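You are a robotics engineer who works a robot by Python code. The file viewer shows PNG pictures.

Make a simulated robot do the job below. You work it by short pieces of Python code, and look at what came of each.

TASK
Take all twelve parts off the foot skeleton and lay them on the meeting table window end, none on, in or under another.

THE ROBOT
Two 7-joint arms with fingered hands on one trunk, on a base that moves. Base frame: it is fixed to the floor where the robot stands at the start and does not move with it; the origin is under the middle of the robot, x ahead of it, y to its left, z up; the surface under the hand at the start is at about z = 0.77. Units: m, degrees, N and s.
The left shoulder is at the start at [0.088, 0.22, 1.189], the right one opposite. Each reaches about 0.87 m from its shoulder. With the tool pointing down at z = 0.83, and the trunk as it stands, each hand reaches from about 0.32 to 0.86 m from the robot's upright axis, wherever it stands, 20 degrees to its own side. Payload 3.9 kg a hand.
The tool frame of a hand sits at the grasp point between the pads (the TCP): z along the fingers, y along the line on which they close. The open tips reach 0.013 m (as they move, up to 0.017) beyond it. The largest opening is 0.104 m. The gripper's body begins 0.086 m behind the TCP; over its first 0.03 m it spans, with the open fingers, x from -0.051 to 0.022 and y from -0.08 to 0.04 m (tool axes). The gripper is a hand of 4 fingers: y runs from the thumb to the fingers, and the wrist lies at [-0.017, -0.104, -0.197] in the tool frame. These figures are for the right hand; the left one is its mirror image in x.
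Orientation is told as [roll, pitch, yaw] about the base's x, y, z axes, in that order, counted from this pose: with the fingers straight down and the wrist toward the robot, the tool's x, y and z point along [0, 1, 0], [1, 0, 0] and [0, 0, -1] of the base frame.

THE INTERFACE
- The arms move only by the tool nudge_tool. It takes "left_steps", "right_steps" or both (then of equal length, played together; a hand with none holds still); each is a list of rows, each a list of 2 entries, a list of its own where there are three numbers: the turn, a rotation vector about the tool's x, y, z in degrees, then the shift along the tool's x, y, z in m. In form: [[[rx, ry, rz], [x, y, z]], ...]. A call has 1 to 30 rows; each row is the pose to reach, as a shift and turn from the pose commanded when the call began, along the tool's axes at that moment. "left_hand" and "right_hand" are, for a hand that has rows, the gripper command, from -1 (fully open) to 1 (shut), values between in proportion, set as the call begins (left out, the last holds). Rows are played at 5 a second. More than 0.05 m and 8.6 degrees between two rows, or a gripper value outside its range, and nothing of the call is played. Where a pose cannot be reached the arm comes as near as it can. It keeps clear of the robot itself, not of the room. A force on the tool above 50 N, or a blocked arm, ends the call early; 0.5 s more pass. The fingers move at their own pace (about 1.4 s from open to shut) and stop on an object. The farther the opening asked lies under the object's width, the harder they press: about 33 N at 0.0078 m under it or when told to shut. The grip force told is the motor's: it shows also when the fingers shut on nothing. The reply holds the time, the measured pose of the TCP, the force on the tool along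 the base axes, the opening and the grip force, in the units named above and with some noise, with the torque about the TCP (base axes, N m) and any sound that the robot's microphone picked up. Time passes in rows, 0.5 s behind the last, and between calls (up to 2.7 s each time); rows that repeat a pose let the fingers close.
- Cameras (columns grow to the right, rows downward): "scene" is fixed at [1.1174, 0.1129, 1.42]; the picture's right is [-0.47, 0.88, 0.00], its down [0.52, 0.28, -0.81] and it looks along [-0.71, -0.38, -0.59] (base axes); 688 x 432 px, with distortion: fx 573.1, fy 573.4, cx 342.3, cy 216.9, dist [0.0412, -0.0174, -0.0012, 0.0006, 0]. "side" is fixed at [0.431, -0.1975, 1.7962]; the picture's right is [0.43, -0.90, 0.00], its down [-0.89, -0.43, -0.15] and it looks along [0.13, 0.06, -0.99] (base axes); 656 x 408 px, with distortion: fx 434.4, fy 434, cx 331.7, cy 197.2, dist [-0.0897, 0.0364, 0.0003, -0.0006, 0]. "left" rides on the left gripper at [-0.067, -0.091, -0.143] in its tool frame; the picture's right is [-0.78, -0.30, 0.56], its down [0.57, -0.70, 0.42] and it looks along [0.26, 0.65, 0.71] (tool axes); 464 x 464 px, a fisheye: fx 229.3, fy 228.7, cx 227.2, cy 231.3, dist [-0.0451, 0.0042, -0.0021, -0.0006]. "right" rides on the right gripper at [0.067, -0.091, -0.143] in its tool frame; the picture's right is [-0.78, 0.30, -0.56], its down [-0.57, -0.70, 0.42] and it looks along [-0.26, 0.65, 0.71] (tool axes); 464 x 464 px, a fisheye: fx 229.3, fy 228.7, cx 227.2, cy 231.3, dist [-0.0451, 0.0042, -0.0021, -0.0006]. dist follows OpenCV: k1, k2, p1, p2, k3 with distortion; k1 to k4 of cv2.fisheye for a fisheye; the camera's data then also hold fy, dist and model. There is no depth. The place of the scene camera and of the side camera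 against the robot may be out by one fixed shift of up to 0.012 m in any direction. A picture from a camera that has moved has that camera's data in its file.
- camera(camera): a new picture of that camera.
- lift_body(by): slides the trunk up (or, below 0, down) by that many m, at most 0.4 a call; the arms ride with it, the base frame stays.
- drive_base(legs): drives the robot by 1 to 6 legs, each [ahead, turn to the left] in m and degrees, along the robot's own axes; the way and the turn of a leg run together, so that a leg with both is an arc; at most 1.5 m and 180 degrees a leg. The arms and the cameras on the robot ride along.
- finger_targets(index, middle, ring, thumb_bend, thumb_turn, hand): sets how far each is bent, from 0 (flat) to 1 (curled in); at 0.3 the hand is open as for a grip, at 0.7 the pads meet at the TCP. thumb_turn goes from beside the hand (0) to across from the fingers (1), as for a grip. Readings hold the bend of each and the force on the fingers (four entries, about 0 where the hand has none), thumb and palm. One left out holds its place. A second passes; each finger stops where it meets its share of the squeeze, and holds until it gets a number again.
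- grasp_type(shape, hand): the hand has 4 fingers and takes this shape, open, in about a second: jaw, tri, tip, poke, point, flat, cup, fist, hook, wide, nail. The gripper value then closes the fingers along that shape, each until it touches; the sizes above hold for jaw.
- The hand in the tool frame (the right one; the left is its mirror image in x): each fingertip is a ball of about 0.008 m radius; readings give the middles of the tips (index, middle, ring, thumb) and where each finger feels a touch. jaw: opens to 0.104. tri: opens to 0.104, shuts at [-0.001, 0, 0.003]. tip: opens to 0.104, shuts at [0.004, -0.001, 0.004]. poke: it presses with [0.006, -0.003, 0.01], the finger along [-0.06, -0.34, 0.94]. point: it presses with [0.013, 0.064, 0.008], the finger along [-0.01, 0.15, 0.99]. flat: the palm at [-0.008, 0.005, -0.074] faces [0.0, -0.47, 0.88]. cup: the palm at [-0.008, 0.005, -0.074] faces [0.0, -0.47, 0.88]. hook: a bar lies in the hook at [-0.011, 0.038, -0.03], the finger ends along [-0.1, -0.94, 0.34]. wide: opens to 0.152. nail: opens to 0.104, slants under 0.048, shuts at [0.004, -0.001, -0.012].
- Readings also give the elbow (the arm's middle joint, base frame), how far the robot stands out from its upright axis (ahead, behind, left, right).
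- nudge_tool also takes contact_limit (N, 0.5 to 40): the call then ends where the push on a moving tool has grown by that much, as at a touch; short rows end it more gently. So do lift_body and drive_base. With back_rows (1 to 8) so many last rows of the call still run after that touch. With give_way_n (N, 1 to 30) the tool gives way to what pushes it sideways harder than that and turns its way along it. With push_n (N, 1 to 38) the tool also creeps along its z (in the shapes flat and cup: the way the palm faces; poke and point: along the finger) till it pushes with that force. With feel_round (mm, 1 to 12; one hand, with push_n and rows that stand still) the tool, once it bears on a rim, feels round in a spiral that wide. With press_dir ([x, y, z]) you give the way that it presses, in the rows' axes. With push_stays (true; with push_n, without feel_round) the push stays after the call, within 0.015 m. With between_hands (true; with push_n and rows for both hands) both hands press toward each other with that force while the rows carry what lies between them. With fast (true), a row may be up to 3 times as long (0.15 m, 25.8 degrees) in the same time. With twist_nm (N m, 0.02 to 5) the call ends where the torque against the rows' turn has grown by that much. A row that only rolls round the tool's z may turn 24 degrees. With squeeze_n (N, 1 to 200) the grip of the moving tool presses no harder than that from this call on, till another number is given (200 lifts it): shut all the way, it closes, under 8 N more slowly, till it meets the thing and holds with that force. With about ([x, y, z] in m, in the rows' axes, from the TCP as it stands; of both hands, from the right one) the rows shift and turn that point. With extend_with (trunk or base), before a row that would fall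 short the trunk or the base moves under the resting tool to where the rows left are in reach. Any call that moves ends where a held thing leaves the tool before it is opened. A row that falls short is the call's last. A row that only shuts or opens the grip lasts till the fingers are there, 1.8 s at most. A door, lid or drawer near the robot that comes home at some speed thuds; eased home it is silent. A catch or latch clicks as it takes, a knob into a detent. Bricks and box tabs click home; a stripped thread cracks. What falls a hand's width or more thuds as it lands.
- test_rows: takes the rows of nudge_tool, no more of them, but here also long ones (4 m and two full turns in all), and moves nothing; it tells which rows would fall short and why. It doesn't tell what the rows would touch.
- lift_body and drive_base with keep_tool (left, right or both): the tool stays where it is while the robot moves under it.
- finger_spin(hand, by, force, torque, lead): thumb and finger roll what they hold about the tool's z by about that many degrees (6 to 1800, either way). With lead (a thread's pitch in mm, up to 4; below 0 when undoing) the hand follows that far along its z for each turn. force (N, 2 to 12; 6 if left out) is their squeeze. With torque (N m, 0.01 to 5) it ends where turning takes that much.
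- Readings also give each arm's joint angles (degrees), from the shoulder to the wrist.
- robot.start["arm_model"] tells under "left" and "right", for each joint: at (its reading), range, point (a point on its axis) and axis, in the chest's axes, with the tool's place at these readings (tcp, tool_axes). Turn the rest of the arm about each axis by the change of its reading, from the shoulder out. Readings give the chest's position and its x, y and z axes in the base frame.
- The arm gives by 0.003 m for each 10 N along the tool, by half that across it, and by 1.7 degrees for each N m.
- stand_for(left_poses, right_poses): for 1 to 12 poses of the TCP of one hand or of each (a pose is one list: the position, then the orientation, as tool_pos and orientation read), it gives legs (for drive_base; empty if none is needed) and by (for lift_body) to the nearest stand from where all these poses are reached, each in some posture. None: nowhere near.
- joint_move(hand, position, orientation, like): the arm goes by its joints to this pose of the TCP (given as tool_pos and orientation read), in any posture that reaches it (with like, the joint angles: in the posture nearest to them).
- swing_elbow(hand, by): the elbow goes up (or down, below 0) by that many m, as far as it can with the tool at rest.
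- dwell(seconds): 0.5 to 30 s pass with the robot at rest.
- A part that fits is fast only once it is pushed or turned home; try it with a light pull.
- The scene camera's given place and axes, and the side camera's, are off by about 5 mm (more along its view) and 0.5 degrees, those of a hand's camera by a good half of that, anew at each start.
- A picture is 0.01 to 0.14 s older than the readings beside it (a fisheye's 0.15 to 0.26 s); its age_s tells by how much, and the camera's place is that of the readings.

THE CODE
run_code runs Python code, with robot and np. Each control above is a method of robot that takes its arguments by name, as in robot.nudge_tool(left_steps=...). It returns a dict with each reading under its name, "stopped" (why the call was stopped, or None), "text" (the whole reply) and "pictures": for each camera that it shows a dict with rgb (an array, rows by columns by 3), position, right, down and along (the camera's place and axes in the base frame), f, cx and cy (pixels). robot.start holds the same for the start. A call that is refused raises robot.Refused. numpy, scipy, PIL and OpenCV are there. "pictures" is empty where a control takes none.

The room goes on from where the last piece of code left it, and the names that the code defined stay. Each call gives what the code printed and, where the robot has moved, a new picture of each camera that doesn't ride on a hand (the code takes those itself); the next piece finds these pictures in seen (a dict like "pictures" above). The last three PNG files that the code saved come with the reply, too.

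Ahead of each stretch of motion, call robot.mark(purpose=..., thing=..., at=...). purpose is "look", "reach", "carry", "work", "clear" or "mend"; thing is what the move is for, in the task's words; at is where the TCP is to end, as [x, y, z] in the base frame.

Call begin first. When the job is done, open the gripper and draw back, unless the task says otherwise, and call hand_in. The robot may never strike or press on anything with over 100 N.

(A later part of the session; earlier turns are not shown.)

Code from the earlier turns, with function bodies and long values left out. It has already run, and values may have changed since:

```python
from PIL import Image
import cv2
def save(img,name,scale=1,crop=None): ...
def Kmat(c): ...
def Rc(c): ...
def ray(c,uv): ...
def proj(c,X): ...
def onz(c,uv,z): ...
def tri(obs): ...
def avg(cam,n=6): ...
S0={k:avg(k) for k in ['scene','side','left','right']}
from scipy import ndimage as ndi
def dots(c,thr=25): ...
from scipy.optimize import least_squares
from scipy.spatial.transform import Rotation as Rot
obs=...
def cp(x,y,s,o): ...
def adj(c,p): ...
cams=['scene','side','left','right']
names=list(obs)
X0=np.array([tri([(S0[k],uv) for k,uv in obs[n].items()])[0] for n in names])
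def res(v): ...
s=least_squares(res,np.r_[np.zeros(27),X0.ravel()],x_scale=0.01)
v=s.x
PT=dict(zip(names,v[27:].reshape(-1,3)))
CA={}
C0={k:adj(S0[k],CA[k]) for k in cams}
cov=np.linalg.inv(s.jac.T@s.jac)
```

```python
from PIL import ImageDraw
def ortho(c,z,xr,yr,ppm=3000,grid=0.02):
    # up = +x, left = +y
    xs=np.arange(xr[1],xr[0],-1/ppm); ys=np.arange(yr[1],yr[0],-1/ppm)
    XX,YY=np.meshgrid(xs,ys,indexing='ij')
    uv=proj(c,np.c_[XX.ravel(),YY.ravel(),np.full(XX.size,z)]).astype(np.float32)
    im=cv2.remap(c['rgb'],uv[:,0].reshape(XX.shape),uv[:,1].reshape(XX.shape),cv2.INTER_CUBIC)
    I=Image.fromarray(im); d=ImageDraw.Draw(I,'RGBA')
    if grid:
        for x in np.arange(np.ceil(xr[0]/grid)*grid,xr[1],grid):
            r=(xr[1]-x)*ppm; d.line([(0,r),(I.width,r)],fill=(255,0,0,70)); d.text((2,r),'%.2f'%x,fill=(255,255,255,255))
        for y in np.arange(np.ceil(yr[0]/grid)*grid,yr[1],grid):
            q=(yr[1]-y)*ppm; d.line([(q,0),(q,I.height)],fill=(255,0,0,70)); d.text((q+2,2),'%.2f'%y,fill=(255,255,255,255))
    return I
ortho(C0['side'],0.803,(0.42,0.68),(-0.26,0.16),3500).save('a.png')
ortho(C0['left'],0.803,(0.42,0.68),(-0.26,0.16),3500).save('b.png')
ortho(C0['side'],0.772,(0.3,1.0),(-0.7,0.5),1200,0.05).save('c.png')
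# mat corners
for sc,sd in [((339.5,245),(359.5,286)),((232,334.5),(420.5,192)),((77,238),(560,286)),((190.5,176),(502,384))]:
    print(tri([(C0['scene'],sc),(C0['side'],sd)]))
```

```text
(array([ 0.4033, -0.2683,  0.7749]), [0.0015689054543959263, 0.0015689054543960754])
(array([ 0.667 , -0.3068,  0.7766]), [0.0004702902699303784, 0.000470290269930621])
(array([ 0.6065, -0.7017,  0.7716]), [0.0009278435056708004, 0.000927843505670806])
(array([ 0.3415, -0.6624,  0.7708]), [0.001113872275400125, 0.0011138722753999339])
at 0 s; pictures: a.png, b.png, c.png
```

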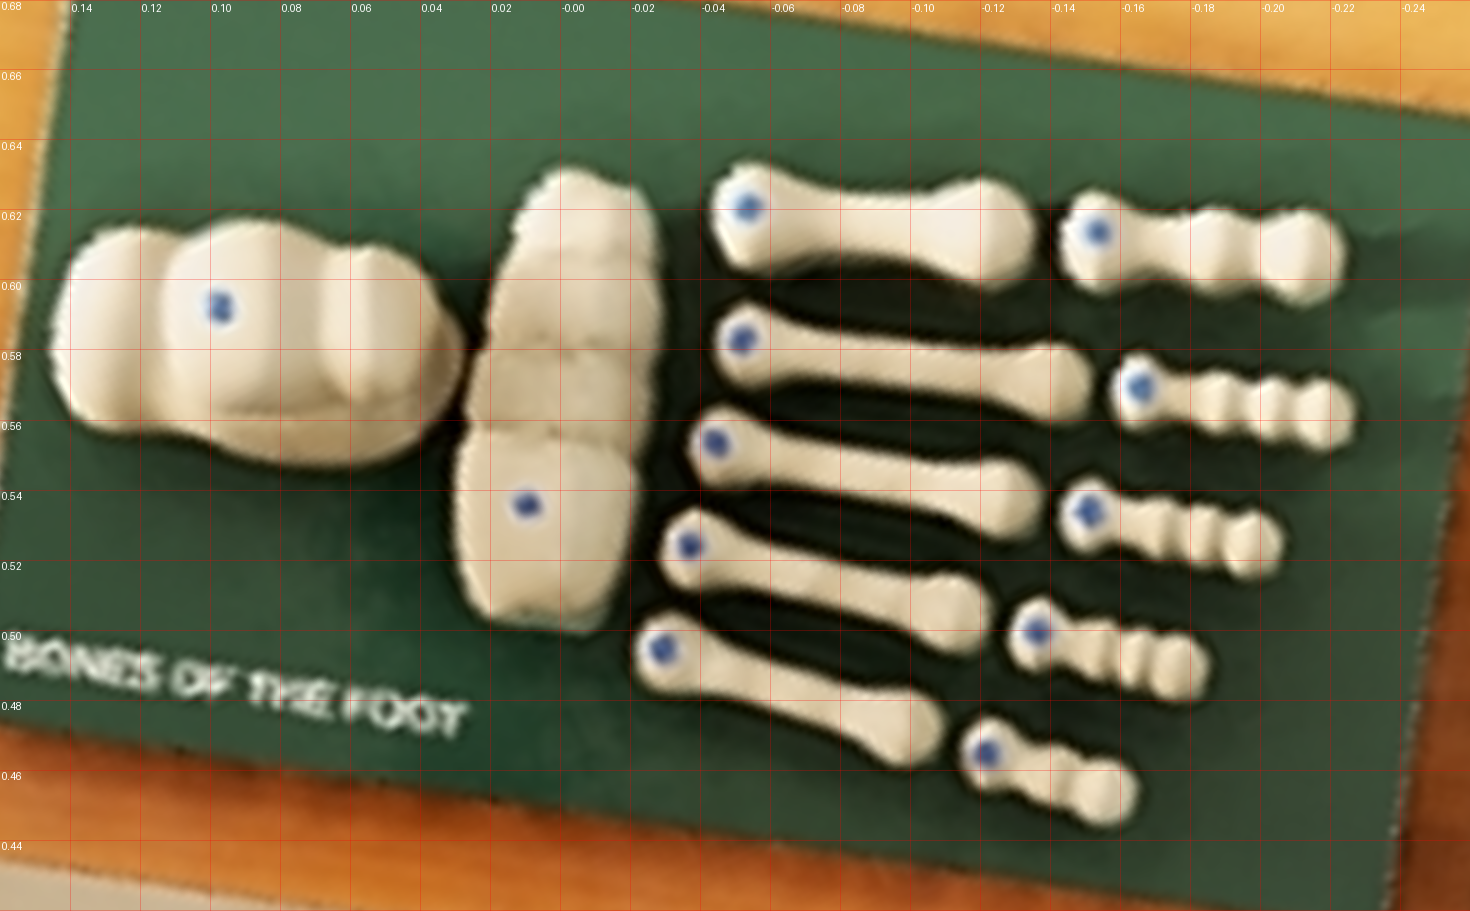

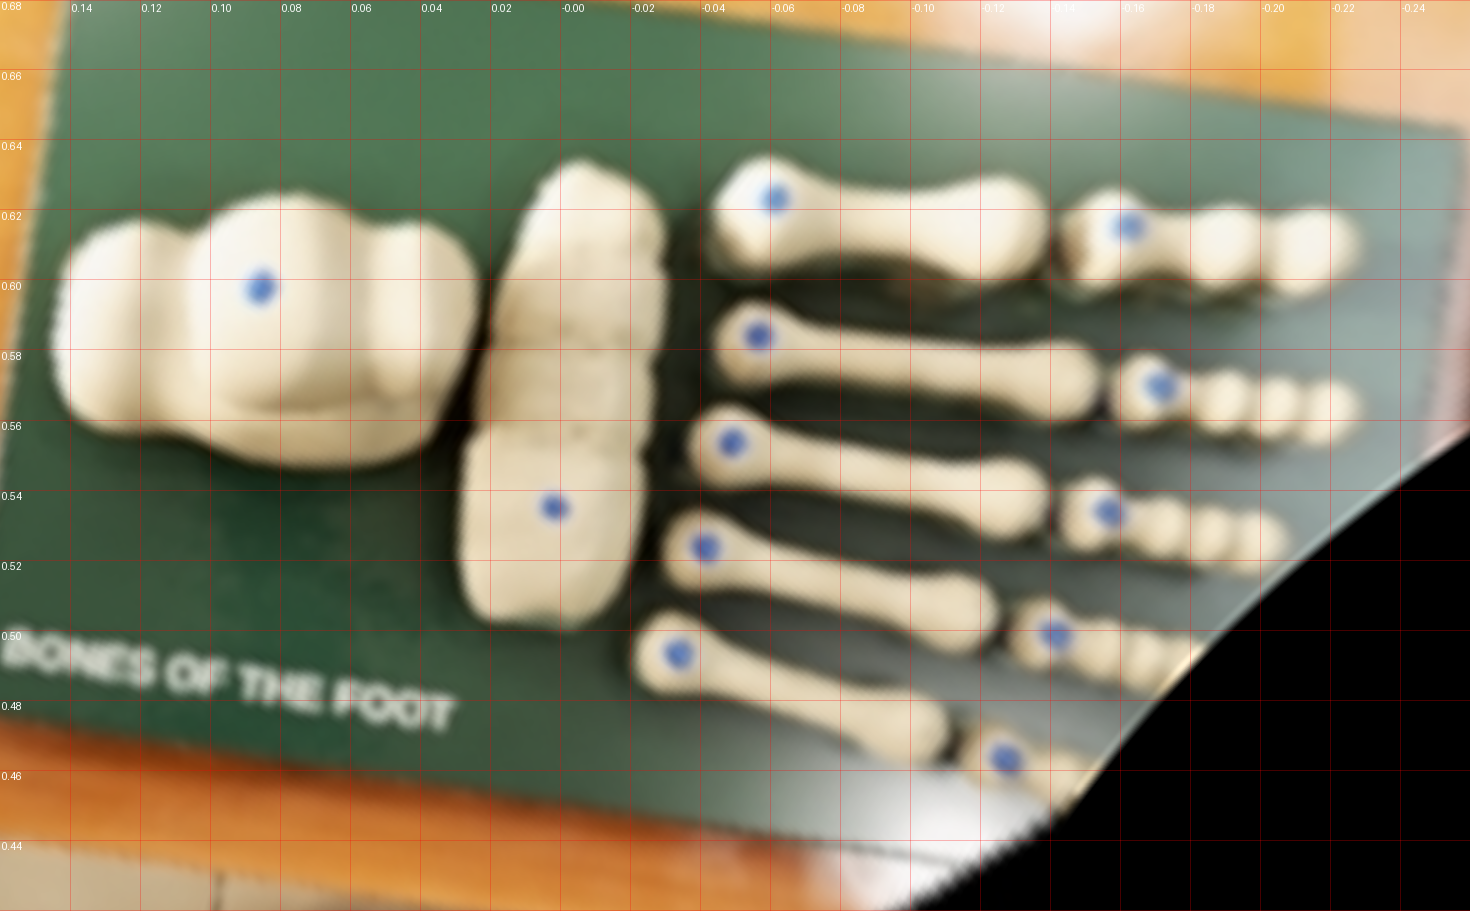

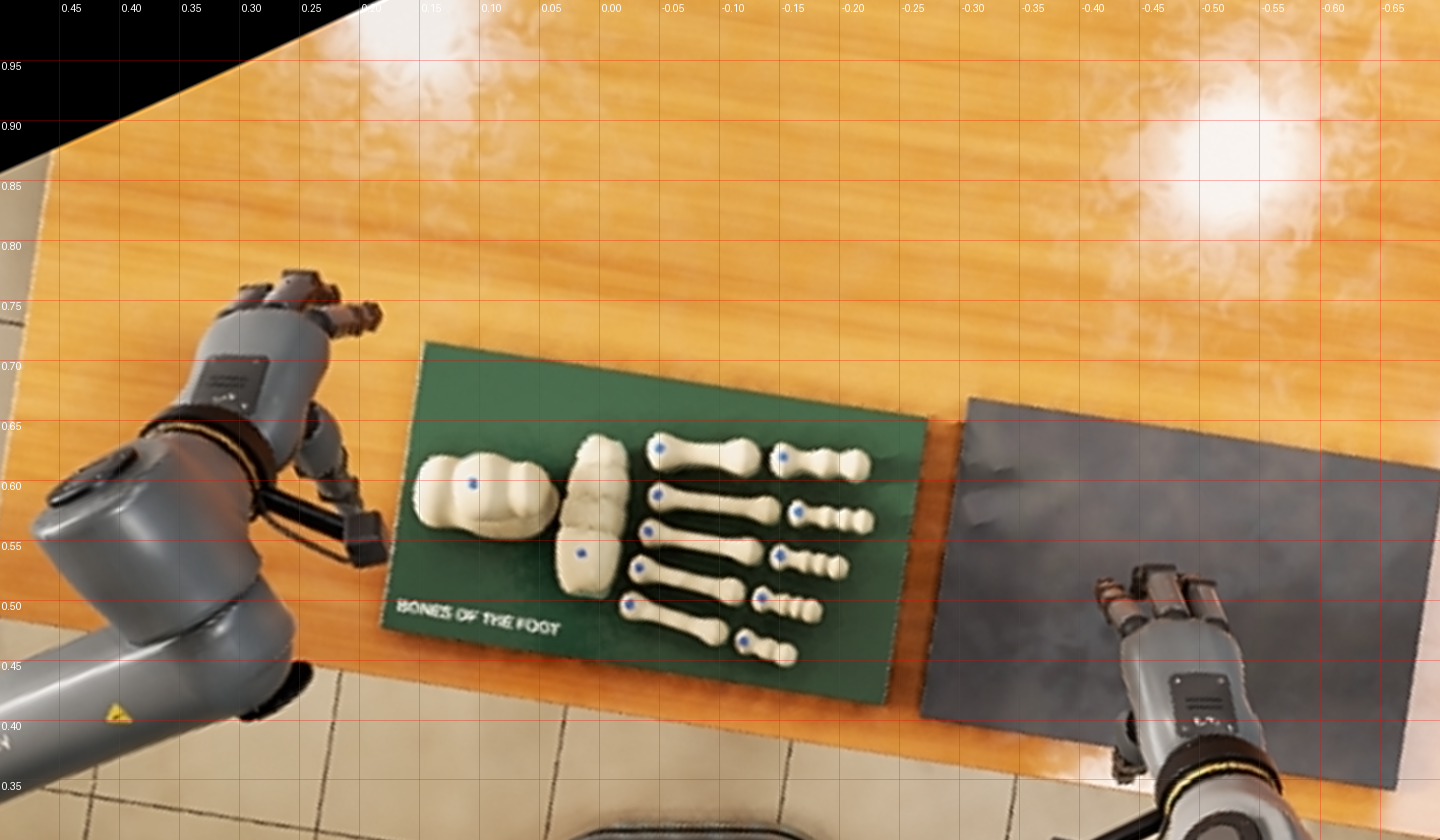

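```python
B={'T5':((0.4647,-0.1228),(0.4537,-0.1557)),'T4':((0.4989,-0.1370),(0.4894,-0.1766)),'T3':((0.5331,-0.1515),(0.5243,-0.1977)),
'T2':((0.5683,-0.1655),(0.5617,-0.218)),'T1':((0.6109,-0.1535),(0.6066,-0.212)),
'M5':((0.4935,-0.0313),(0.4723,-0.0986)),'M4':((0.5229,-0.0389),(0.5049,-0.1117)),'M3':((0.5522,-0.0467),(0.5374,-0.1263)),
'M2':((0.5814,-0.054),(0.5709,-0.1406)),'M1':((0.6177,-0.0553),(0.6131,-0.1214))}
def overlay(c,pts,crop,s,name,circ=None,lines=None):
    im=Image.fromarray(c['rgb']).crop(crop); im=im.resize((int(im.width*s),int(im.height*s)),Image.BICUBIC); d=ImageDraw.Draw(im)
    f=lambda uv:((uv[0]+.5-crop[0])*s,(uv[1]+.5-crop[1])*s)
    for p in pts:
        x,y=f(proj(c,p)[0]); d.line([(x-4,y),(x+4,y)],fill='red'); d.line([(x,y-4),(x,y+4)],fill='red')
    for p,r in (circ or []):
        v=np.array(p)-c['position']; v/=np.linalg.norm(v); a=np.cross(v,[0,1,0.1]);a/=np.linalg.norm(a);b=np.cross(v,a)
        t=np.linspace(0,2*np.pi,40); uv=proj(c,np.array(p)+r*(np.cos(t)[:,None]*a+np.sin(t)[:,None]*b))
        d.line([f(q) for q in uv],fill=(0,255,255))
    for L in (lines or []):
        d.line([f(q) for q in proj(c,L)],fill=(255,0,255))
    if name: im.save(name)
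    return im
RK={n:(0.0155 if n=='M1' else 0.0138 if n=='T1' else 0.0113 if n[0]=='M' else 0.010) for n in B}
ZC={n:PT[n][2]-RK[n]*0.97 for n in B}; print(ZC)
circ=[(np.r_[p,ZC[n]],RK[n]) for n in B for p in B[n]]
overlay(C0['scene'],[c[0] for c in circ],(285,250,485,400),7,'a.png',circ)
ims=[ortho(C0[k],0.852,(0.50,0.66),(0.0,0.14),3500,0.01) for k in ['side','left','scene']]
W=Image.new('RGB',(sum(i.width for i in ims),ims[0].height))
for j,i in enumerate(ims): W.paste(i,(j*i.width,0))
W.save('b.png')
ims=[ortho(C0[k],0.81,(0.47,0.66),(-0.06,0.08),3500,0.01) for k in ['side','left','scene']]
W=Image.new('RGB',(sum(i.width for i in ims),ims[0].height))
for j,i in enumerate(ims): W.paste(i,(j*i.width,0))
W.save('c.png')
```

```text
{'T5': np.float64(0.8034528539982558), 'T4': np.float64(0.803643913117771), 'T3': np.float64(0.8038561529034974), 'T2': np.float64(0.8039975983590564), 'T1': np.float64(0.8053932052517527), 'M5': np.float64(0.8045352431733541), 'M4': np.float64(0.8045148310066251), 'M3': np.float64(0.8044108060910893), 'M2': np.float64(0.8048339443100123), 'M1': np.float64(0.8064400558696136)}
at 0 s; pictures: a.png, b.png, c.png
```

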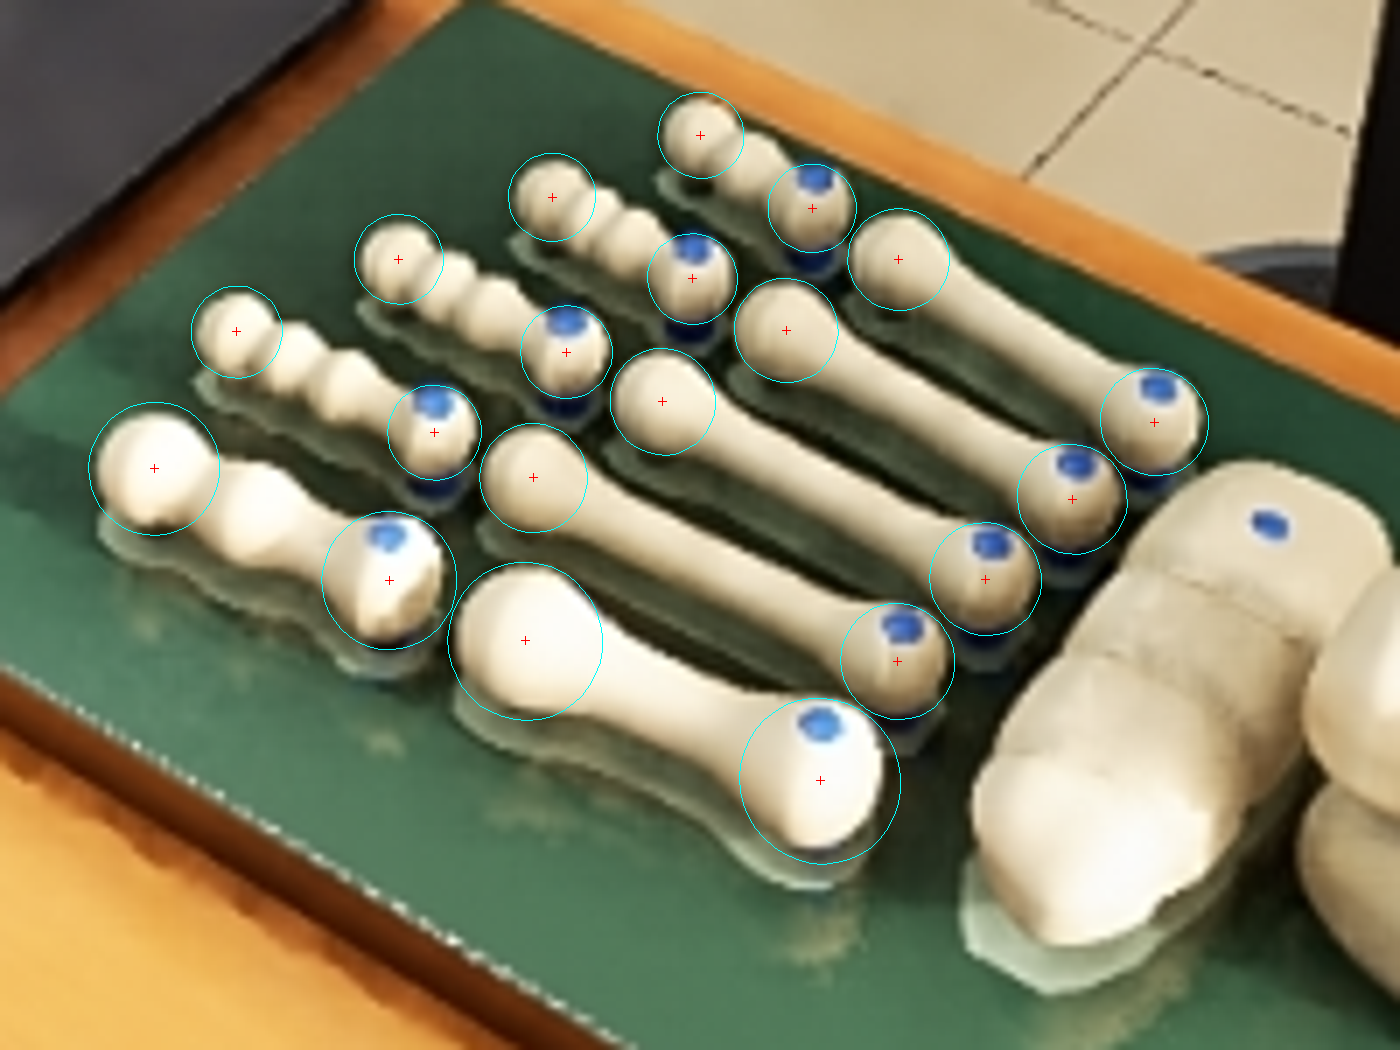

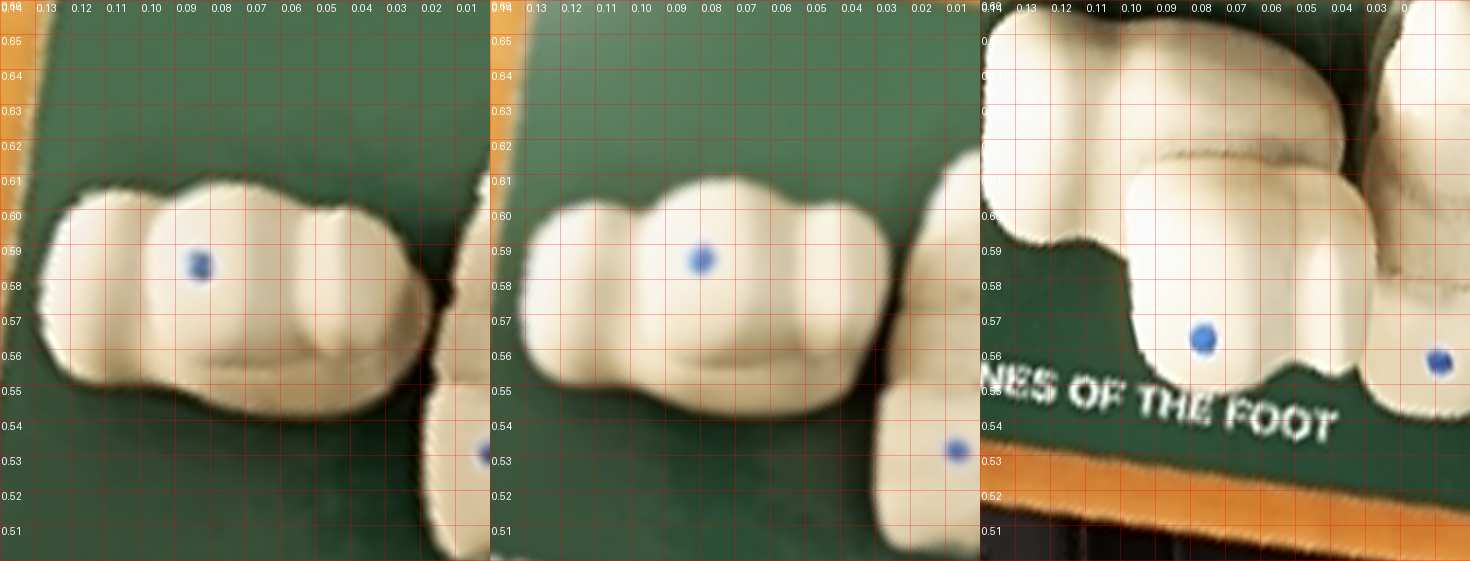

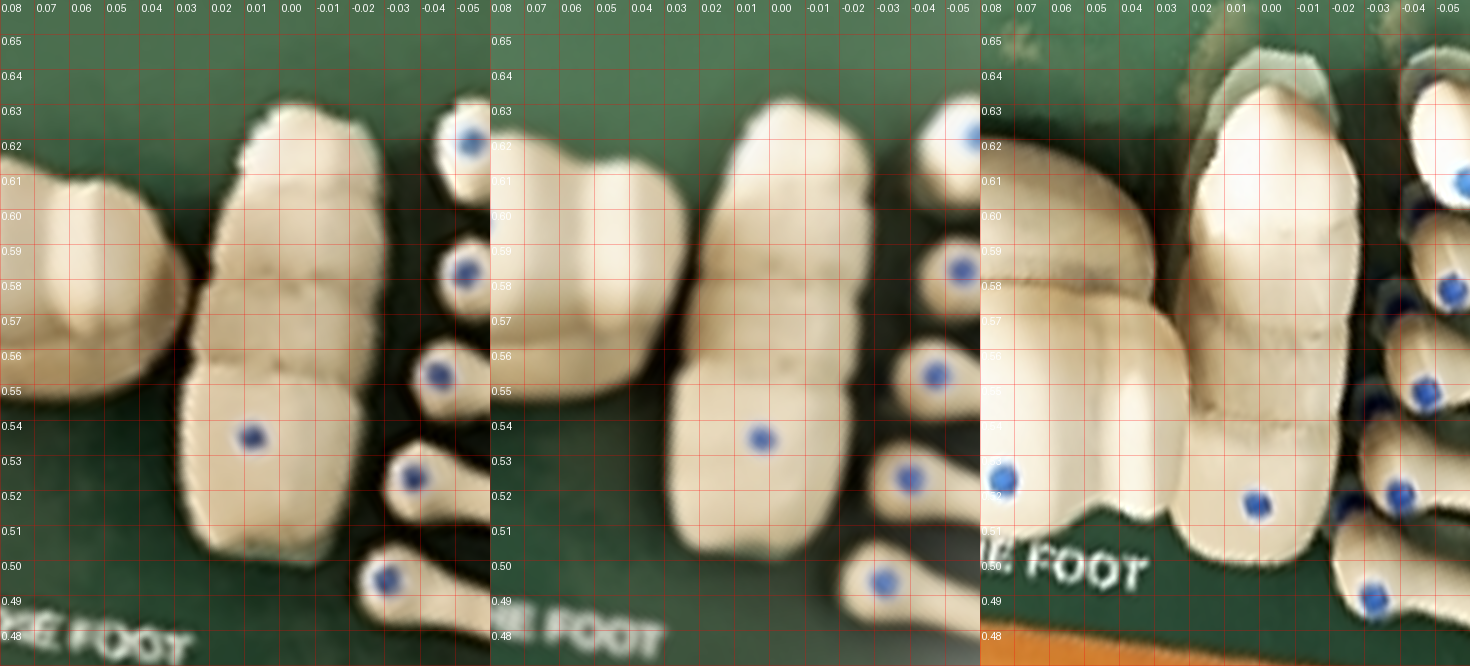

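```python
R0=np.array([[0,1,0],[1,0,0],[0,0,-1.]]).T
def RM(o): return Rot.from_euler('xyz',o,degrees=True).as_matrix()@R0
last=robot.start
cmd={h:[np.array(last[h+'_tool_pos'],float),RM(last[h+'_orientation'])] for h in ['left','right']}
def gv(w): return float(np.clip(1-2*w/0.104,-1,1))
def path(p0,wps,vmax=0.2,acc=0.45,rad=0.05,vend=0.03,v0=0.03):
    P=[np.array(p0,float)]+[np.array(w,float) for w in wps]; D=[P[0]]
    for i in range(1,len(P)-1):
        a,b=P[i-1]-P[i],P[i+1]-P[i]; la,lb=np.linalg.norm(a),np.linalg.norm(b)
        ra=min(rad,la*(0.5 if i>1 else 0.7)); rb=min(rad,lb*(0.5 if i<len(P)-2 else 0.7))
        s,e=P[i]+a/la*ra,P[i]+b/lb*rb
        for t in np.linspace(0,1,15): D.append((1-t)**2*s+2*t*(1-t)*P[i]+t*t*e)
    D.append(P[-1]); D=np.array(D); S=np.r_[0,np.cumsum(np.linalg.norm(np.diff(D,axis=0),axis=1))]; L=S[-1]
    s=np.linspace(0,L,400); v=np.minimum(vmax,np.minimum(np.sqrt(v0**2+2*acc*s),np.sqrt(vend**2+2*acc*0.6*(L-s))))
    t=np.r_[0,np.cumsum(np.diff(s)/(0.5*(v[1:]+v[:-1])))]; n=max(1,int(np.ceil(t[-1]/0.2)))
    sk=np.interp(np.linspace(0,t[-1],n+1)[1:],t,s)
    return np.array([np.interp(sk,S,D[:,j]) for j in range(3)]).T, sk/max(L,1e-9)
def mkrows(h,wps,ori=None,turn=(0,0.85),**kw):
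    p0,Ra=cmd[h]; pts,fr=path(p0,wps,**kw)
    rv=np.zeros(3) if ori is None else Rot.from_matrix(Ra.T@RM(ori)).as_rotvec(degrees=True)
    f=np.clip((fr-turn[0])/(turn[1]-turn[0]),0,1)
    return [[(rv*a).tolist(),(Ra.T@(p-p0)).tolist()] for p,a in zip(pts,f)]
def show(r,h):
    print('t',r['clock'],'stop:',r['stopped'],'| pos',r[h+'_tool_pos'],'ori',r[h+'_orientation'],'F',r[h+'_ft_force'],'T',r[h+'_wrist_torque'],'w',r[h+'_width'],'gf',r[h+'_gripper_force'],'ff',r[h+'_finger forces'])
    ex=[k for k in r if k not in robot.start]
    for k in ex: print('   ',k,r[k])
def play(h,rows,grip=None,**kw):
    global last
    a={h+'_steps':rows}
    if grip is not None: a[h+'_hand']=grip
    r=robot.nudge_tool(**a,**kw); last=r
    p0,Ra=cmd[h]
    if r['stopped'] or kw.get('push_n') or kw.get('give_way_n'):
        cmd[h]=[np.array(r[h+'_tool_pos'],float),RM(r[h+'_orientation'])]
    else:
        cmd[h]=[p0+Ra@np.array(rows[-1][1]),Ra@Rot.from_rotvec(rows[-1][0],degrees=True).as_matrix()]
    show(r,h); return r
def go(h,wps,ori=None,grip=None,nk={},**kw): return play(h,mkrows(h,wps,ori,**kw),grip,**nk)
def still(h,n=1,grip=None,**kw): return play(h,[[[0,0,0],[0,0,0]]]*n,grip,**kw)
def tst(h,poses):
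    p0,Ra=cmd[h]
    rows=[[Rot.from_matrix(Ra.T@RM(o)).as_rotvec(degrees=True).tolist(),(Ra.T@(np.array(p)-p0)).tolist()] for p,o in poses]
    return robot.test_rows(**{h+'_steps':rows})['text']
def tips(r,h): return np.array(r[h+'_tool_pos'])+np.array(r[h+'_fingertips'])@RM(r[h+'_orientation']).T
EU=np.array([0.9888,-0.149]); EW=np.array([0.149,0.9888])
def uw(u,w): return u*EU+w*EW
print(tst('left',[([0.581,0.067,0.93],[0,0,-3]),([0.581,0.067,0.858],[0,0,-3]),([0.581,0.067,0.93],[0,0,-3]),([0.66,0.27,0.80],[0,0,-3]),([0.6,0.2,0.93],[0,0,-50]),([0.55,0.003,0.93],[0,0,-98]),([0.55,0.003,0.815],[0,0,-98]),([0.55,0.003,0.93],[0,0,-98]),([0.58,0.28,0.80],[0,0,-98])]))
print(tst('right',[([0.459,-0.139,0.88],[0,0,-18]),([0.459,-0.139,0.805],[0,0,-18]),([0.483,-0.065,0.805],[0,0,-18]),([0.615,-0.088,0.805],[0,0,-4])]))
for u in [0.73,0.79,0.85]:
    for w in [0.2,0.08,-0.1,-0.3]:
        print(u,w,uw(u,w),tst('right',[(np.r_[uw(u,w),0.85],[0,0,-8]),(np.r_[uw(u,w),0.785],[0,0,-8])])[:200])
```

```text
every row is in reach
left fingertips at the last pose, as now bent (base frame): [[0.56, 0.224, 0.797], [0.582, 0.219, 0.796], [0.606, 0.216, 0.8], [0.588, 0.34, 0.799]]
right hand would fall short: row 1, 2, 3, 4 (row 1: joint 2, 7 at its end (1 is at the shoulder); short by 0.237 m and 16.0 degrees; another posture of the arm reaches the last pose; with extend_with the robot looks for a place from which the rows are in reach)
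right fingertips at the last pose, as now bent (base frame): [[0.675, -0.081, 0.801], [0.674, -0.104, 0.8], [0.671, -0.128, 0.804], [0.555, -0.085, 0.803]]
0.73 0.2 [0.7516 0.089 ] right hand would fall short: row 1, 2 (row 1: joint 2, 7 at its end (1 is at the shoulder); short by 0.531 m and 8.0 degrees; the last pose is in reach with the trunk moved by -0.2 m; with extend_with
0.73 0.08 [ 0.7337 -0.0297] right hand would fall short: row 1, 2 (row 1: joint 1, 2 at its end (1 is at the shoulder); short by 0.247 m and 4.0 degrees; another posture of the arm reaches the last pose; with extend_with the rob
0.73 -0.1 [ 0.7069 -0.2077] right hand would fall short: row 1, 2 (row 1: joint 1, 2 at its end (1 is at the shoulder); short by 0.135 m and 3.0 degrees; another posture of the arm reaches the last pose; with extend_with the rob
0.73 -0.3 [ 0.6771 -0.4054] right hand would fall short: row 1, 2 (row 1: joint 1, 2 at its end (1 is at the shoulder); short by 0.071 m and 2.0 degrees; another posture of the arm reaches the last pose; with extend_with the rob
0.79 0.2 [0.811  0.0801] right hand would fall short: row 1, 2 (row 1: joint 2, 7 at its end (1 is at the shoulder); short by 0.55 m and 8.0 degrees; no clear posture reaches the last pose from here; it does with the base 0.1
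0.79 0.08 [ 0.7931 -0.0386] right hand would fall short: row 1, 2 (row 1: joint 1, 2 at its end (1 is at the shoulder); short by 0.283 m and 5.0 degrees; the last pose is in reach with the trunk moved by -0.05 m; with extend_wit
0.79 -0.1 [ 0.7663 -0.2166] right hand would fall short: row 1, 2 (row 1: joint 1, 2 at its end (1 is at the shoulder); short by 0.178 m and 4.0 degrees; another posture of the arm reaches the last pose; with extend_with the rob
0.79 -0.3 [ 0.7365 -0.4143] right hand would fall short: row 1, 2 (row 1: joint 1, 2 at its end (1 is at the shoulder); short by 0.127 m and 3.0 degrees; another posture of the arm reaches the last pose; with extend_with the rob
0.85 0.2 [0.8703 0.0711] right hand would fall short: row 1, 2 (row 1: joint 2, 7 at its end (1 is at the shoulder); short by 0.582 m and 8.0 degrees; no clear posture reaches the last pose from here; it does with the base 0.
0.85 0.08 [ 0.8524 -0.0475] right hand would fall short: row 1, 2 (row 1: joint 1, 2 at its end (1 is at the shoulder); short by 0.322 m and 5.0 degrees; no clear posture reaches the last pose from here; it does with the base 0.
0.85 -0.1 [ 0.8256 -0.2255] right hand would fall short: row 1, 2 (row 1: joint 1, 2 at its end (1 is at the shoulder); short by 0.224 m and 4.0 degrees; the last pose is in reach with the trunk moved by -0.1 m; with extend_with
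0.85 -0.3 [ 0.7958 -0.4233] right hand would fall short: row 1, 2 (row 1: joint 1, 2 at its end (1 is at the shoulder); short by 0.178 m and 4.0 degrees; the last pose is in reach with the trunk moved by -0.15 m; with extend_wit
at 0 s; pictures: scene, side
```

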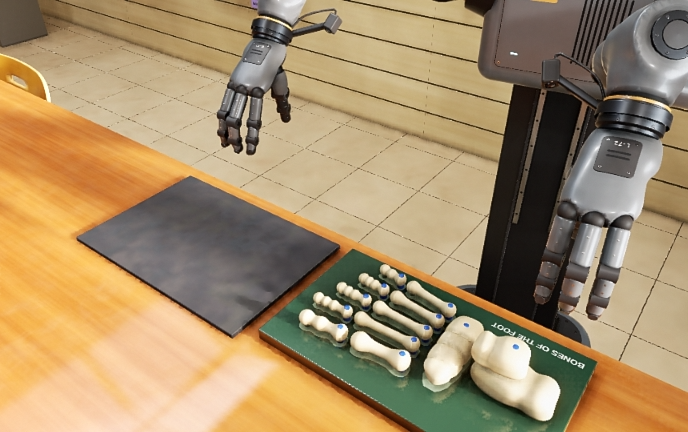

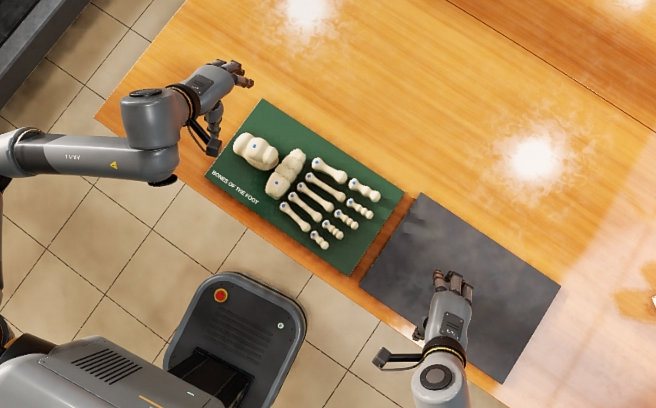

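```python
AM=robot.start['arm_model']; CH=np.array(robot.start['chest position'])
def fk(h,q,full=False,ch=None):
    m=AM[h]; R=np.eye(3); t=np.zeros(3); pts=[]; ch=CH if ch is None else ch
    for i in range(7):
        p=np.array(m['point'][i]); a=np.array(m['axis'][i]); a=a/np.linalg.norm(a)
        pts.append(R@p+t+ch)
        Ri=Rot.from_rotvec(a*np.radians(q[i]-m['at'][i])).as_matrix()
        t=R@(p-Ri@p)+t; R=R@Ri
    P=R@np.array(m['tcp'])+t+ch; Rt=R@np.array(m['tool_axes']).T
    return (P,Rt,np.array(pts)) if full else (P,Rt)
def ik(h,p,o,q0,w=1e-4,ch=None):
    rg=np.array(AM[h]['range']); Rt=RM(o)
    def f(q):
        P,R=fk(h,q,ch=ch); return np.r_[(P-p)*10,Rot.from_matrix(R@Rt.T).as_rotvec(),w*(q-q0)]
    s=least_squares(f,np.clip(q0,rg[:,0]+.1,rg[:,1]-.1),bounds=(rg[:,0],rg[:,1]))
    return s.x,np.linalg.norm(s.fun[:6])
rng=np.random.default_rng(0); rg=np.array(AM['right']['range']); sols=[]
for i in range(60):
    q,e=ik('right',np.array([0.459,-0.139,0.89]),[0,0,-18],rng.uniform(rg[:,0],rg[:,1]),1e-5)
    if e<2e-3: sols.append(q)
sols.sort(key=lambda q:q[1])
for q in sols: print(np.round(q), 'elbow',fk('right',q,True)[2][3].round(2),'margin',np.minimum(q-rg[:,0],rg[:,1]-q).min().round())
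print(fk('right',AM['left']['at'],True), fk('left',AM['left']['at'],True))
```

```text
[-10. -23. -25. 125. -42. -87.  19.] elbow [ 0.06 -0.1   0.92] margin 0.0
[-10. -22. -26. 125. -42. -88.  20.] elbow [ 0.06 -0.11  0.91] margin 1.0
[  -8.  -13.   -8.  137.  156.   93. -172.] elbow [ 0.06 -0.15  0.9 ] margin 0.0
[ -6. -13. -27. 126. -36. -92.  26.] elbow [ 0.07 -0.15  0.9 ] margin 10.0
[ -3.  -3. -30. 127. -30. -97.  34.] elbow [ 0.08 -0.19  0.89] margin 17.0
[  -3.   -0.   -9.  136.  164.   98. -162.] elbow [ 0.08 -0.22  0.89] margin 0.0
[  -3.   -0.   -9.  136.  164.   98. -162.] elbow [ 0.08 -0.22  0.89] margin 0.0
[  -3.   -0.   -9.  136.  164.   98. -162.] elbow [ 0.08 -0.22  0.89] margin 0.0
[   3.   14.  -34.  130.  -17. -102.   49.] elbow [ 0.11 -0.28  0.9 ] margin 13.0
[   5.   19.  -36.  131.  -13. -102.   54.] elbow [ 0.12 -0.3   0.9 ] margin 13.0
[   6.   21.  -37.  131.  -12. -103.   56.] elbow [ 0.12 -0.31  0.91] margin 12.0
[   6.   22.  -37.  131.  -11. -103.   57.] elbow [ 0.13 -0.31  0.91] margin 12.0
[ 139.   28. -147.  123. -115.   35.  -38.] elbow [ 0.29 -0.19  1.42] margin 0.0
[ 139.   28. -147.  123. -115.   35.  -38.] elbow [ 0.29 -0.19  1.42] margin 0.0
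[ 135.   34. -144.  123. -116.   40.  -42.] elbow [ 0.3  -0.22  1.41] margin 3.0
[ 132.   39. -141.  124. -117.   44.  -46.] elbow [ 0.3  -0.25  1.4 ] margin 6.0
[  16.   40.  -45.  135.    4. -102.   75.] elbow [ 0.17 -0.39  0.96] margin 9.0
[ 131.   41. -140.  124. -117.   45.  -47.] elbow [ 0.31 -0.26  1.4 ] margin 7.0
[  17.   42.  -46.  135.    5. -102.   77.] elbow [ 0.17 -0.4   0.97] margin 9.0
[  17.   43.  -47.  135.    6. -102.   78.] elbow [ 0.18 -0.4   0.97] margin 9.0
[ 26.  53. -54. 137.  14. -99.  88.] elbow [ 0.2  -0.43  1.02] margin 7.0
[  28.   53.  -33.  130. -153.   98. -108.] elbow [ 0.21 -0.43  1.03] margin 11.0
[ 123.   54. -147.  141.   36.  -56.  146.] elbow [ 0.3  -0.33  1.36] margin 0.0
[ 29.  56. -57. 138.  17. -97.  92.] elbow [ 0.21 -0.44  1.04] margin 6.0
[ 111.   60. -120.  126. -124.   63.  -63.] elbow [ 0.31 -0.37  1.32] margin 18.0
[ 113.   62. -137.  141.   35.  -64.  138.] elbow [ 0.3  -0.37  1.32] margin 3.0
[ 112.   62. -137.  141.   35.  -64.  137.] elbow [ 0.3  -0.38  1.32] margin 3.0
[ 102.   65. -110.  126. -126.   68.  -68.] elbow [ 0.3  -0.39  1.29] margin 18.0
[ 44.  65. -70. 140.  24. -92. 103.] elbow [ 0.24 -0.45  1.1 ] margin 4.0
[  49.   66.  -55.  128. -141.   89.  -92.] elbow [ 0.26 -0.45  1.13] margin 16.0
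[  51.   66.  -57.  128. -140.   88.  -91.] elbow [ 0.26 -0.45  1.13] margin 16.0
[  95.   69. -121.  142.   33.  -73.  128.] elbow [ 0.29 -0.42  1.27] margin 2.0
[  83.   69.  -91.  127. -131.   77.  -76.] elbow [ 0.29 -0.43  1.23] margin 17.0
[  67.   69.  -75.  128. -135.   82.  -83.] elbow [ 0.28 -0.44  1.19] margin 16.0
[ 58.  70. -84. 141.  28. -87. 111.] elbow [ 0.26 -0.45  1.15] margin 3.0
[  90.   70. -116.  142.   33.  -75.  125.] elbow [ 0.29 -0.42  1.25] margin 2.0
[ 70.  71. -96. 141.  30. -83. 116.] elbow [ 0.27 -0.45  1.19] margin 3.0
[  75.   71. -101.  141.   31.  -81.  118.] elbow [ 0.28 -0.44  1.2 ] margin 3.0
(array([ 0.5973, -0.1063,  1.0348]), array([[ 0.0008,  1.    , -0.0004],
       [ 1.    , -0.0008,  0.0001],
       [ 0.0001, -0.0004, -1.    ]]), array([[ 0.0702, -0.1539,  1.1797],
       [ 0.0881, -0.2203,  1.1896],
       [ 0.1469, -0.282 ,  1.1735],
       [ 0.3059, -0.4062,  1.1392],
       [ 0.3702, -0.3146,  1.1554],
       [ 0.4928, -0.1231,  1.2314],
       [ 0.5259, -0.1231,  1.1875]])) (array([0.5972, 0.1057, 1.0349]), array([[-0.0009,  1.    , -0.0002],
       [ 1.    ,  0.0009, -0.0002],
       [-0.0002, -0.0002, -1.    ]]), array([[0.0702, 0.1532, 1.1797],
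       [0.0881, 0.2197, 1.1896],
       [0.1468, 0.2814, 1.1735],
       [0.3058, 0.4055, 1.1392],
       [0.3701, 0.314 , 1.1554],
       [0.4928, 0.1225, 1.2315],
       [0.5259, 0.1225, 1.1876]]))
at 0 s; pictures: none, as the robot has not moved
```

```python
def ikm(h,p,o,q0,ch=None):
    q,e=ik(h,np.array(p),o,np.array(q0,float),3e-4,ch); q,e=ik(h,np.array(p),o,q,1e-5,ch)
    return q,e
qa=[25,45,-48,134,8,-100,80]
for p,o in [([0.459,-0.139,0.88],-18),([0.459,-0.139,0.805],-18),([0.483,-0.065,0.805],-18),([0.483,-0.065,0.87],-18),([0.615,-0.088,0.805],-4),([0.609,-0.18,0.805],-4)]+[(np.r_[uw(u,w),0.782],-8) for u in [0.73,0.79,0.85] for w in [0.08,-0.1,-0.3]]:
    q,e=ikm('right',p,[0,0,o],qa); print(np.round(p,3),np.round(q),round(e,4),fk('right',q,True)[2][3].round(2))
print(robot.stand_for(right_poses=[[0.459,-0.139,0.805,0,0,-18],[0.483,-0.065,0.86,0,0,-18],[0.766,-0.2166,0.782,0,0,-8],[0.7337,-0.03,0.782,0,0,-8],[0.7365,-0.41,0.782,0,0,-8],[0.779,-0.13,0.782,0,0,-8]]))
```

```text
[ 0.459 -0.139  0.88 ] [  19.   47.  -50.  135.    8. -100.   82.] 0.0 [ 0.18 -0.41  0.99]
[ 0.459 -0.139  0.805] [ 15.  46. -56. 126.   0. -89.  85.] 0.0 [ 0.16 -0.41  0.98]
[ 0.483 -0.065  0.805] [ 25.  33. -61. 116.   0. -94.  87.] 0.0 [ 0.21 -0.35  0.96]
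[ 0.483 -0.065  0.87 ] [  29.   34.  -57.  123.    6. -103.   85.] 0.0 [ 0.23 -0.35  0.97]
[ 0.615 -0.088  0.805] [ 36.  34. -54.  96.  15. -73.  67.] 0.0 [ 0.26 -0.34  0.99]
[ 0.609 -0.18   0.805] [ 29.  46. -48. 102.  20. -67.  61.] 0.0 [ 0.23 -0.4   1.  ]
[ 0.734 -0.03   0.782] [ 56.  11. -59.  49.  22. -58.  65.] 0.0 [ 0.33 -0.21  1.03]
[ 0.707 -0.208  0.782] [ 41.  36. -50.  74.  25. -57.  56.] 0.0 [ 0.28 -0.35  1.01]
[ 0.677 -0.405  0.782] [ 31.  53. -39.  75.  41. -47.  36.] 0.0 [ 0.23 -0.43  1.04]
[ 0.793 -0.039  0.782] [  78.    1. -125.   21.   89.  -31.   69.] 0.0891 [ 0.35 -0.14  1.09]
[ 0.766 -0.217  0.782] [ 52.  28. -51.  51.  32. -49.  47.] 0.0 [ 0.32 -0.3   1.04]
[ 0.736 -0.414  0.782] [ 44.  43. -40.  51.  47. -43.  23.] 0.0 [ 0.29 -0.38  1.05]
[ 0.852 -0.048  0.782] [  76.    2. -147.   20.   82.  -15.   94.] 0.4273 [ 0.35 -0.16  1.08]
[ 0.826 -0.226  0.782] [  73.   17. -113.   21.   89.  -23.   49.] 0.1273 [ 0.36 -0.22  1.09]
[ 0.796 -0.423  0.782] [ 65.  34. -88.  21.  90. -23.  17.] 0.1478 [ 0.35 -0.31  1.09]
{'stopped': None, 'text': 'legs: [[0.15, 0.0]]\nby: 0.0', 'legs': [[0.15, 0.0]], 'by': 0.0, 'pictures': {}}
at 0 s; pictures: scene, side
```

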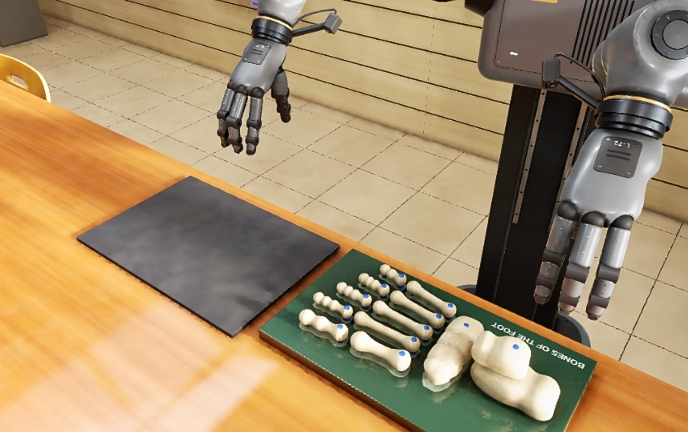

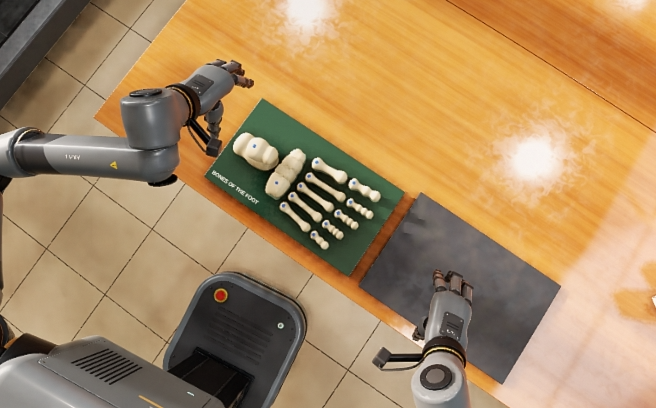

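```python
for dz in [-0.05,-0.08]:
    ch=CH+[0,0,dz]; print(dz)
    for p,o in [([0.459,-0.139,0.87],-18),([0.459,-0.139,0.805],-18),([0.483,-0.065,0.85],-18)]+[(np.r_[uw(u,w),0.782],-8) for u,ws in [(0.735,[0.1,-0.45]),(0.805,[0.03,-0.05,-0.2,-0.35,-0.42])] for w in ws]:
        q,e=ikm('right',p,[0,0,o],qa,ch); print(np.round(p,3),np.round(q),round(e,4),fk('right',q,True,ch)[2][3].round(2))
    for p,o in [([0.581,0.067,0.9],-3),([0.55,0.003,0.815],-98),([0.55,0.003,0.89],-98),([0.58,0.27,0.80],-98),([0.70,0.25,0.80],-3),([0.60,0.26,0.95],-50)]:
        q,e=ikm('left',p,[0,0,o],qa,ch); print('L',np.round(p,3),np.round(q),round(e,4),fk('left',q,True,ch)[2][3].round(2))
```

```text
-0.05
[ 0.459 -0.139  0.87 ] [  22.   46.  -46.  138.   12. -106.   80.] 0.0 [ 0.2  -0.41  0.94]
[ 0.459 -0.139  0.805] [ 18.  47. -52. 132.   5. -96.  83.] 0.0 [ 0.17 -0.41  0.93]
[ 0.483 -0.065  0.85 ] [  31.   33.  -55.  126.    8. -108.   84.] 0.0 [ 0.24 -0.35  0.93]
[ 0.742 -0.011  0.782] [ 61.  11. -57.  51.  24. -63.  64.] 0.0 [ 0.34 -0.2   1.  ]
[ 0.66  -0.554  0.782] [ 30.  56. -21.  62.  58. -50.   5.] 0.0 [ 0.22 -0.44  1.01]
[ 0.8   -0.09   0.782] [ 71.   9. -65.  25.  44. -48.  50.] 0.0 [ 0.36 -0.18  1.05]
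[ 0.789 -0.169  0.782] [ 59.  23. -52.  46.  33. -54.  47.] 0.0 [ 0.35 -0.26  1.01]
[ 0.766 -0.318  0.782] [ 50.  38. -43.  56.  40. -52.  35.] 0.0 [ 0.31 -0.35  1.01]
[ 0.744 -0.466  0.782] [ 48.  45. -34.  45.  53. -48.  11.] 0.0 [ 0.3  -0.38  1.02]
[ 0.733 -0.535  0.782] [ 62.  46. -61.  21.  91. -39. -10.] 0.0123 [ 0.33 -0.36  1.07]
L [0.581 0.067 0.9  ] [ 42.  37. -45. 115.  27. -90.  59.] 0.0 [0.29 0.35 0.97]
L [0.55  0.003 0.815] [ 40.  22. -32.  91.  71. -87. -49.] 0.0 [0.29 0.29 0.94]
L [0.55  0.003 0.89 ] [ 45.  22. -27.  95.  73. -94. -43.] 0.0 [0.31 0.29 0.96]
L [0.58 0.27 0.8 ] [  34.   36.  -10.   77.   78. -102.  -78.] 0.0 [0.26 0.37 0.96]
L [0.7  0.25 0.8 ] [ 39.  45. -41.  85.  38. -59.  36.] 0.0 [0.27 0.39 0.99]
L [0.6  0.26 0.95] [ 32.  45.  -5. 104.  70. -90. -19.] 0.0 [0.24 0.41 0.98]
-0.08
[ 0.459 -0.139  0.87 ] [  25.   45.  -43.  140.   16. -110.   79.] 0.0 [ 0.21 -0.4   0.91]
[ 0.459 -0.139  0.805] [  20.   47.  -49.  135.    8. -100.   81.] 0.0 [ 0.18 -0.41  0.91]
[ 0.483 -0.065  0.85 ] [  34.   33.  -52.  128.   11. -112.   83.] 0.0 [ 0.26 -0.34  0.9 ]
[ 0.742 -0.011  0.782] [ 61.  13. -55.  55.  24. -67.  63.] 0.0 [ 0.35 -0.21  0.98]
[ 0.66  -0.554  0.782] [ 30.  58. -18.  65.  58. -54.   6.] 0.0 [ 0.22 -0.45  0.98]
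[ 0.8   -0.09   0.782] [ 69.  12. -56.  34.  36. -54.  50.] 0.0 [ 0.36 -0.2   1.01]
[ 0.789 -0.169  0.782] [ 60.  25. -49.  51.  33. -58.  47.] 0.0 [ 0.35 -0.27  0.99]
[ 0.766 -0.318  0.782] [ 50.  40. -41.  60.  40. -56.  34.] 0.0 [ 0.31 -0.36  0.98]
[ 0.744 -0.466  0.782] [ 48.  47. -32.  50.  52. -52.  12.] 0.0 [ 0.3  -0.39  1.  ]
[ 0.733 -0.535  0.782] [ 55.  46. -31.  31.  62. -49.  -6.] 0.0 [ 0.32 -0.38  1.02]
L [0.581 0.067 0.9  ] [ 44.  37. -43. 116.  29. -94.  59.] 0.0 [0.29 0.35 0.95]
L [0.55  0.003 0.815] [ 42.  22. -30.  93.  72. -90. -46.] 0.0 [0.3  0.29 0.92]
L [0.55  0.003 0.89 ] [ 47.  21. -25.  96.  74. -97. -40.] 0.0 [0.31 0.28 0.94]
L [0.58 0.27 0.8 ] [  35.   37.   -8.   80.   79. -105.  -75.] 0.0 [0.26 0.37 0.93]
L [0.7  0.25 0.8 ] [ 40.  46. -38.  87.  39. -63.  36.] 0.0 [0.27 0.4  0.96]
L [0.6  0.26 0.95] [ 35.  45.  -3. 103.  71. -94. -18.] 0.0 [0.25 0.41 0.96]
at 0 s; pictures: none, as the robot has not moved
```

```python
robot.mark(purpose='reach',thing='ankle bone (talus) of the foot skeleton',at=[0.581,0.067,0.858])
r=robot.lift_body(by=-0.05); show(r,'left'); show(r,'right')
for h in cmd: cmd[h][0]=cmd[h][0]+[0,0,-0.05]
r=robot.grasp_type(shape='tri',hand='left'); print(r['left_fingertips'],r['left_bend'])
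r=go('left',[[0.581,0.067,0.935],[0.581,0.067,0.905]],[0,0,-3],gv(0.08))
print(r['left_fingertips'],r['chest position'],cmd['left'][0])
L1=avg('left',4); save(L1['rgb'],'a.png',2.5)
```

```text
t 1.2 stop: None | pos [0.5969, 0.1059, 0.9841] ori [0.0, 0.0, 0.1] F [0.4, 0.0, 0.1] T [0.02, 0.0, -0.02] w 0.1036 gf 0.0 ff [0.0, 0.1, 0.0, 0.0, 0.0, 0.0]
t 1.2 stop: None | pos [0.4285, -0.3878, 0.9397] ori [0.1, 0.0, 0.0] F [0.7, 0.4, 1.3] T [0.02, 0.03, 0.0] w 0.1037 gf 0.1 ff [0.0, 0.0, 0.1, 0.1, 0.0, 0.0]
[[-0.0122, 0.0593, 0.0029], [0.0111, 0.06, 0.0048], [0.0298, -0.008, -0.0492], [-0.0005, -0.0603, 0.0011]] [0.3, 0.3, 0.92, 0.3, 0.98]
t 3.6 stop: None | pos [0.5806, 0.0689, 0.9044] ori [0.0, 0.1, -2.8] F [-0.3, -0.4, -0.1] T [0.01, 0.02, 0.07] w 0.0809 gf 0.0 ff [0.0, 0.1, 0.0, 0.1, 0.0, 0.0]
    left joints allow a turn about the tool's z of [220.0, -140.0]
[[-0.0108, 0.0473, 0.0036], [0.0116, 0.0462, 0.0042], [0.0309, -0.0075, -0.0544], [-0.0004, -0.0461, 0.004]] [0.0008, 0.0003, 1.1283] [0.581 0.067 0.905]
at 4 s; pictures: scene, side, a.png
```

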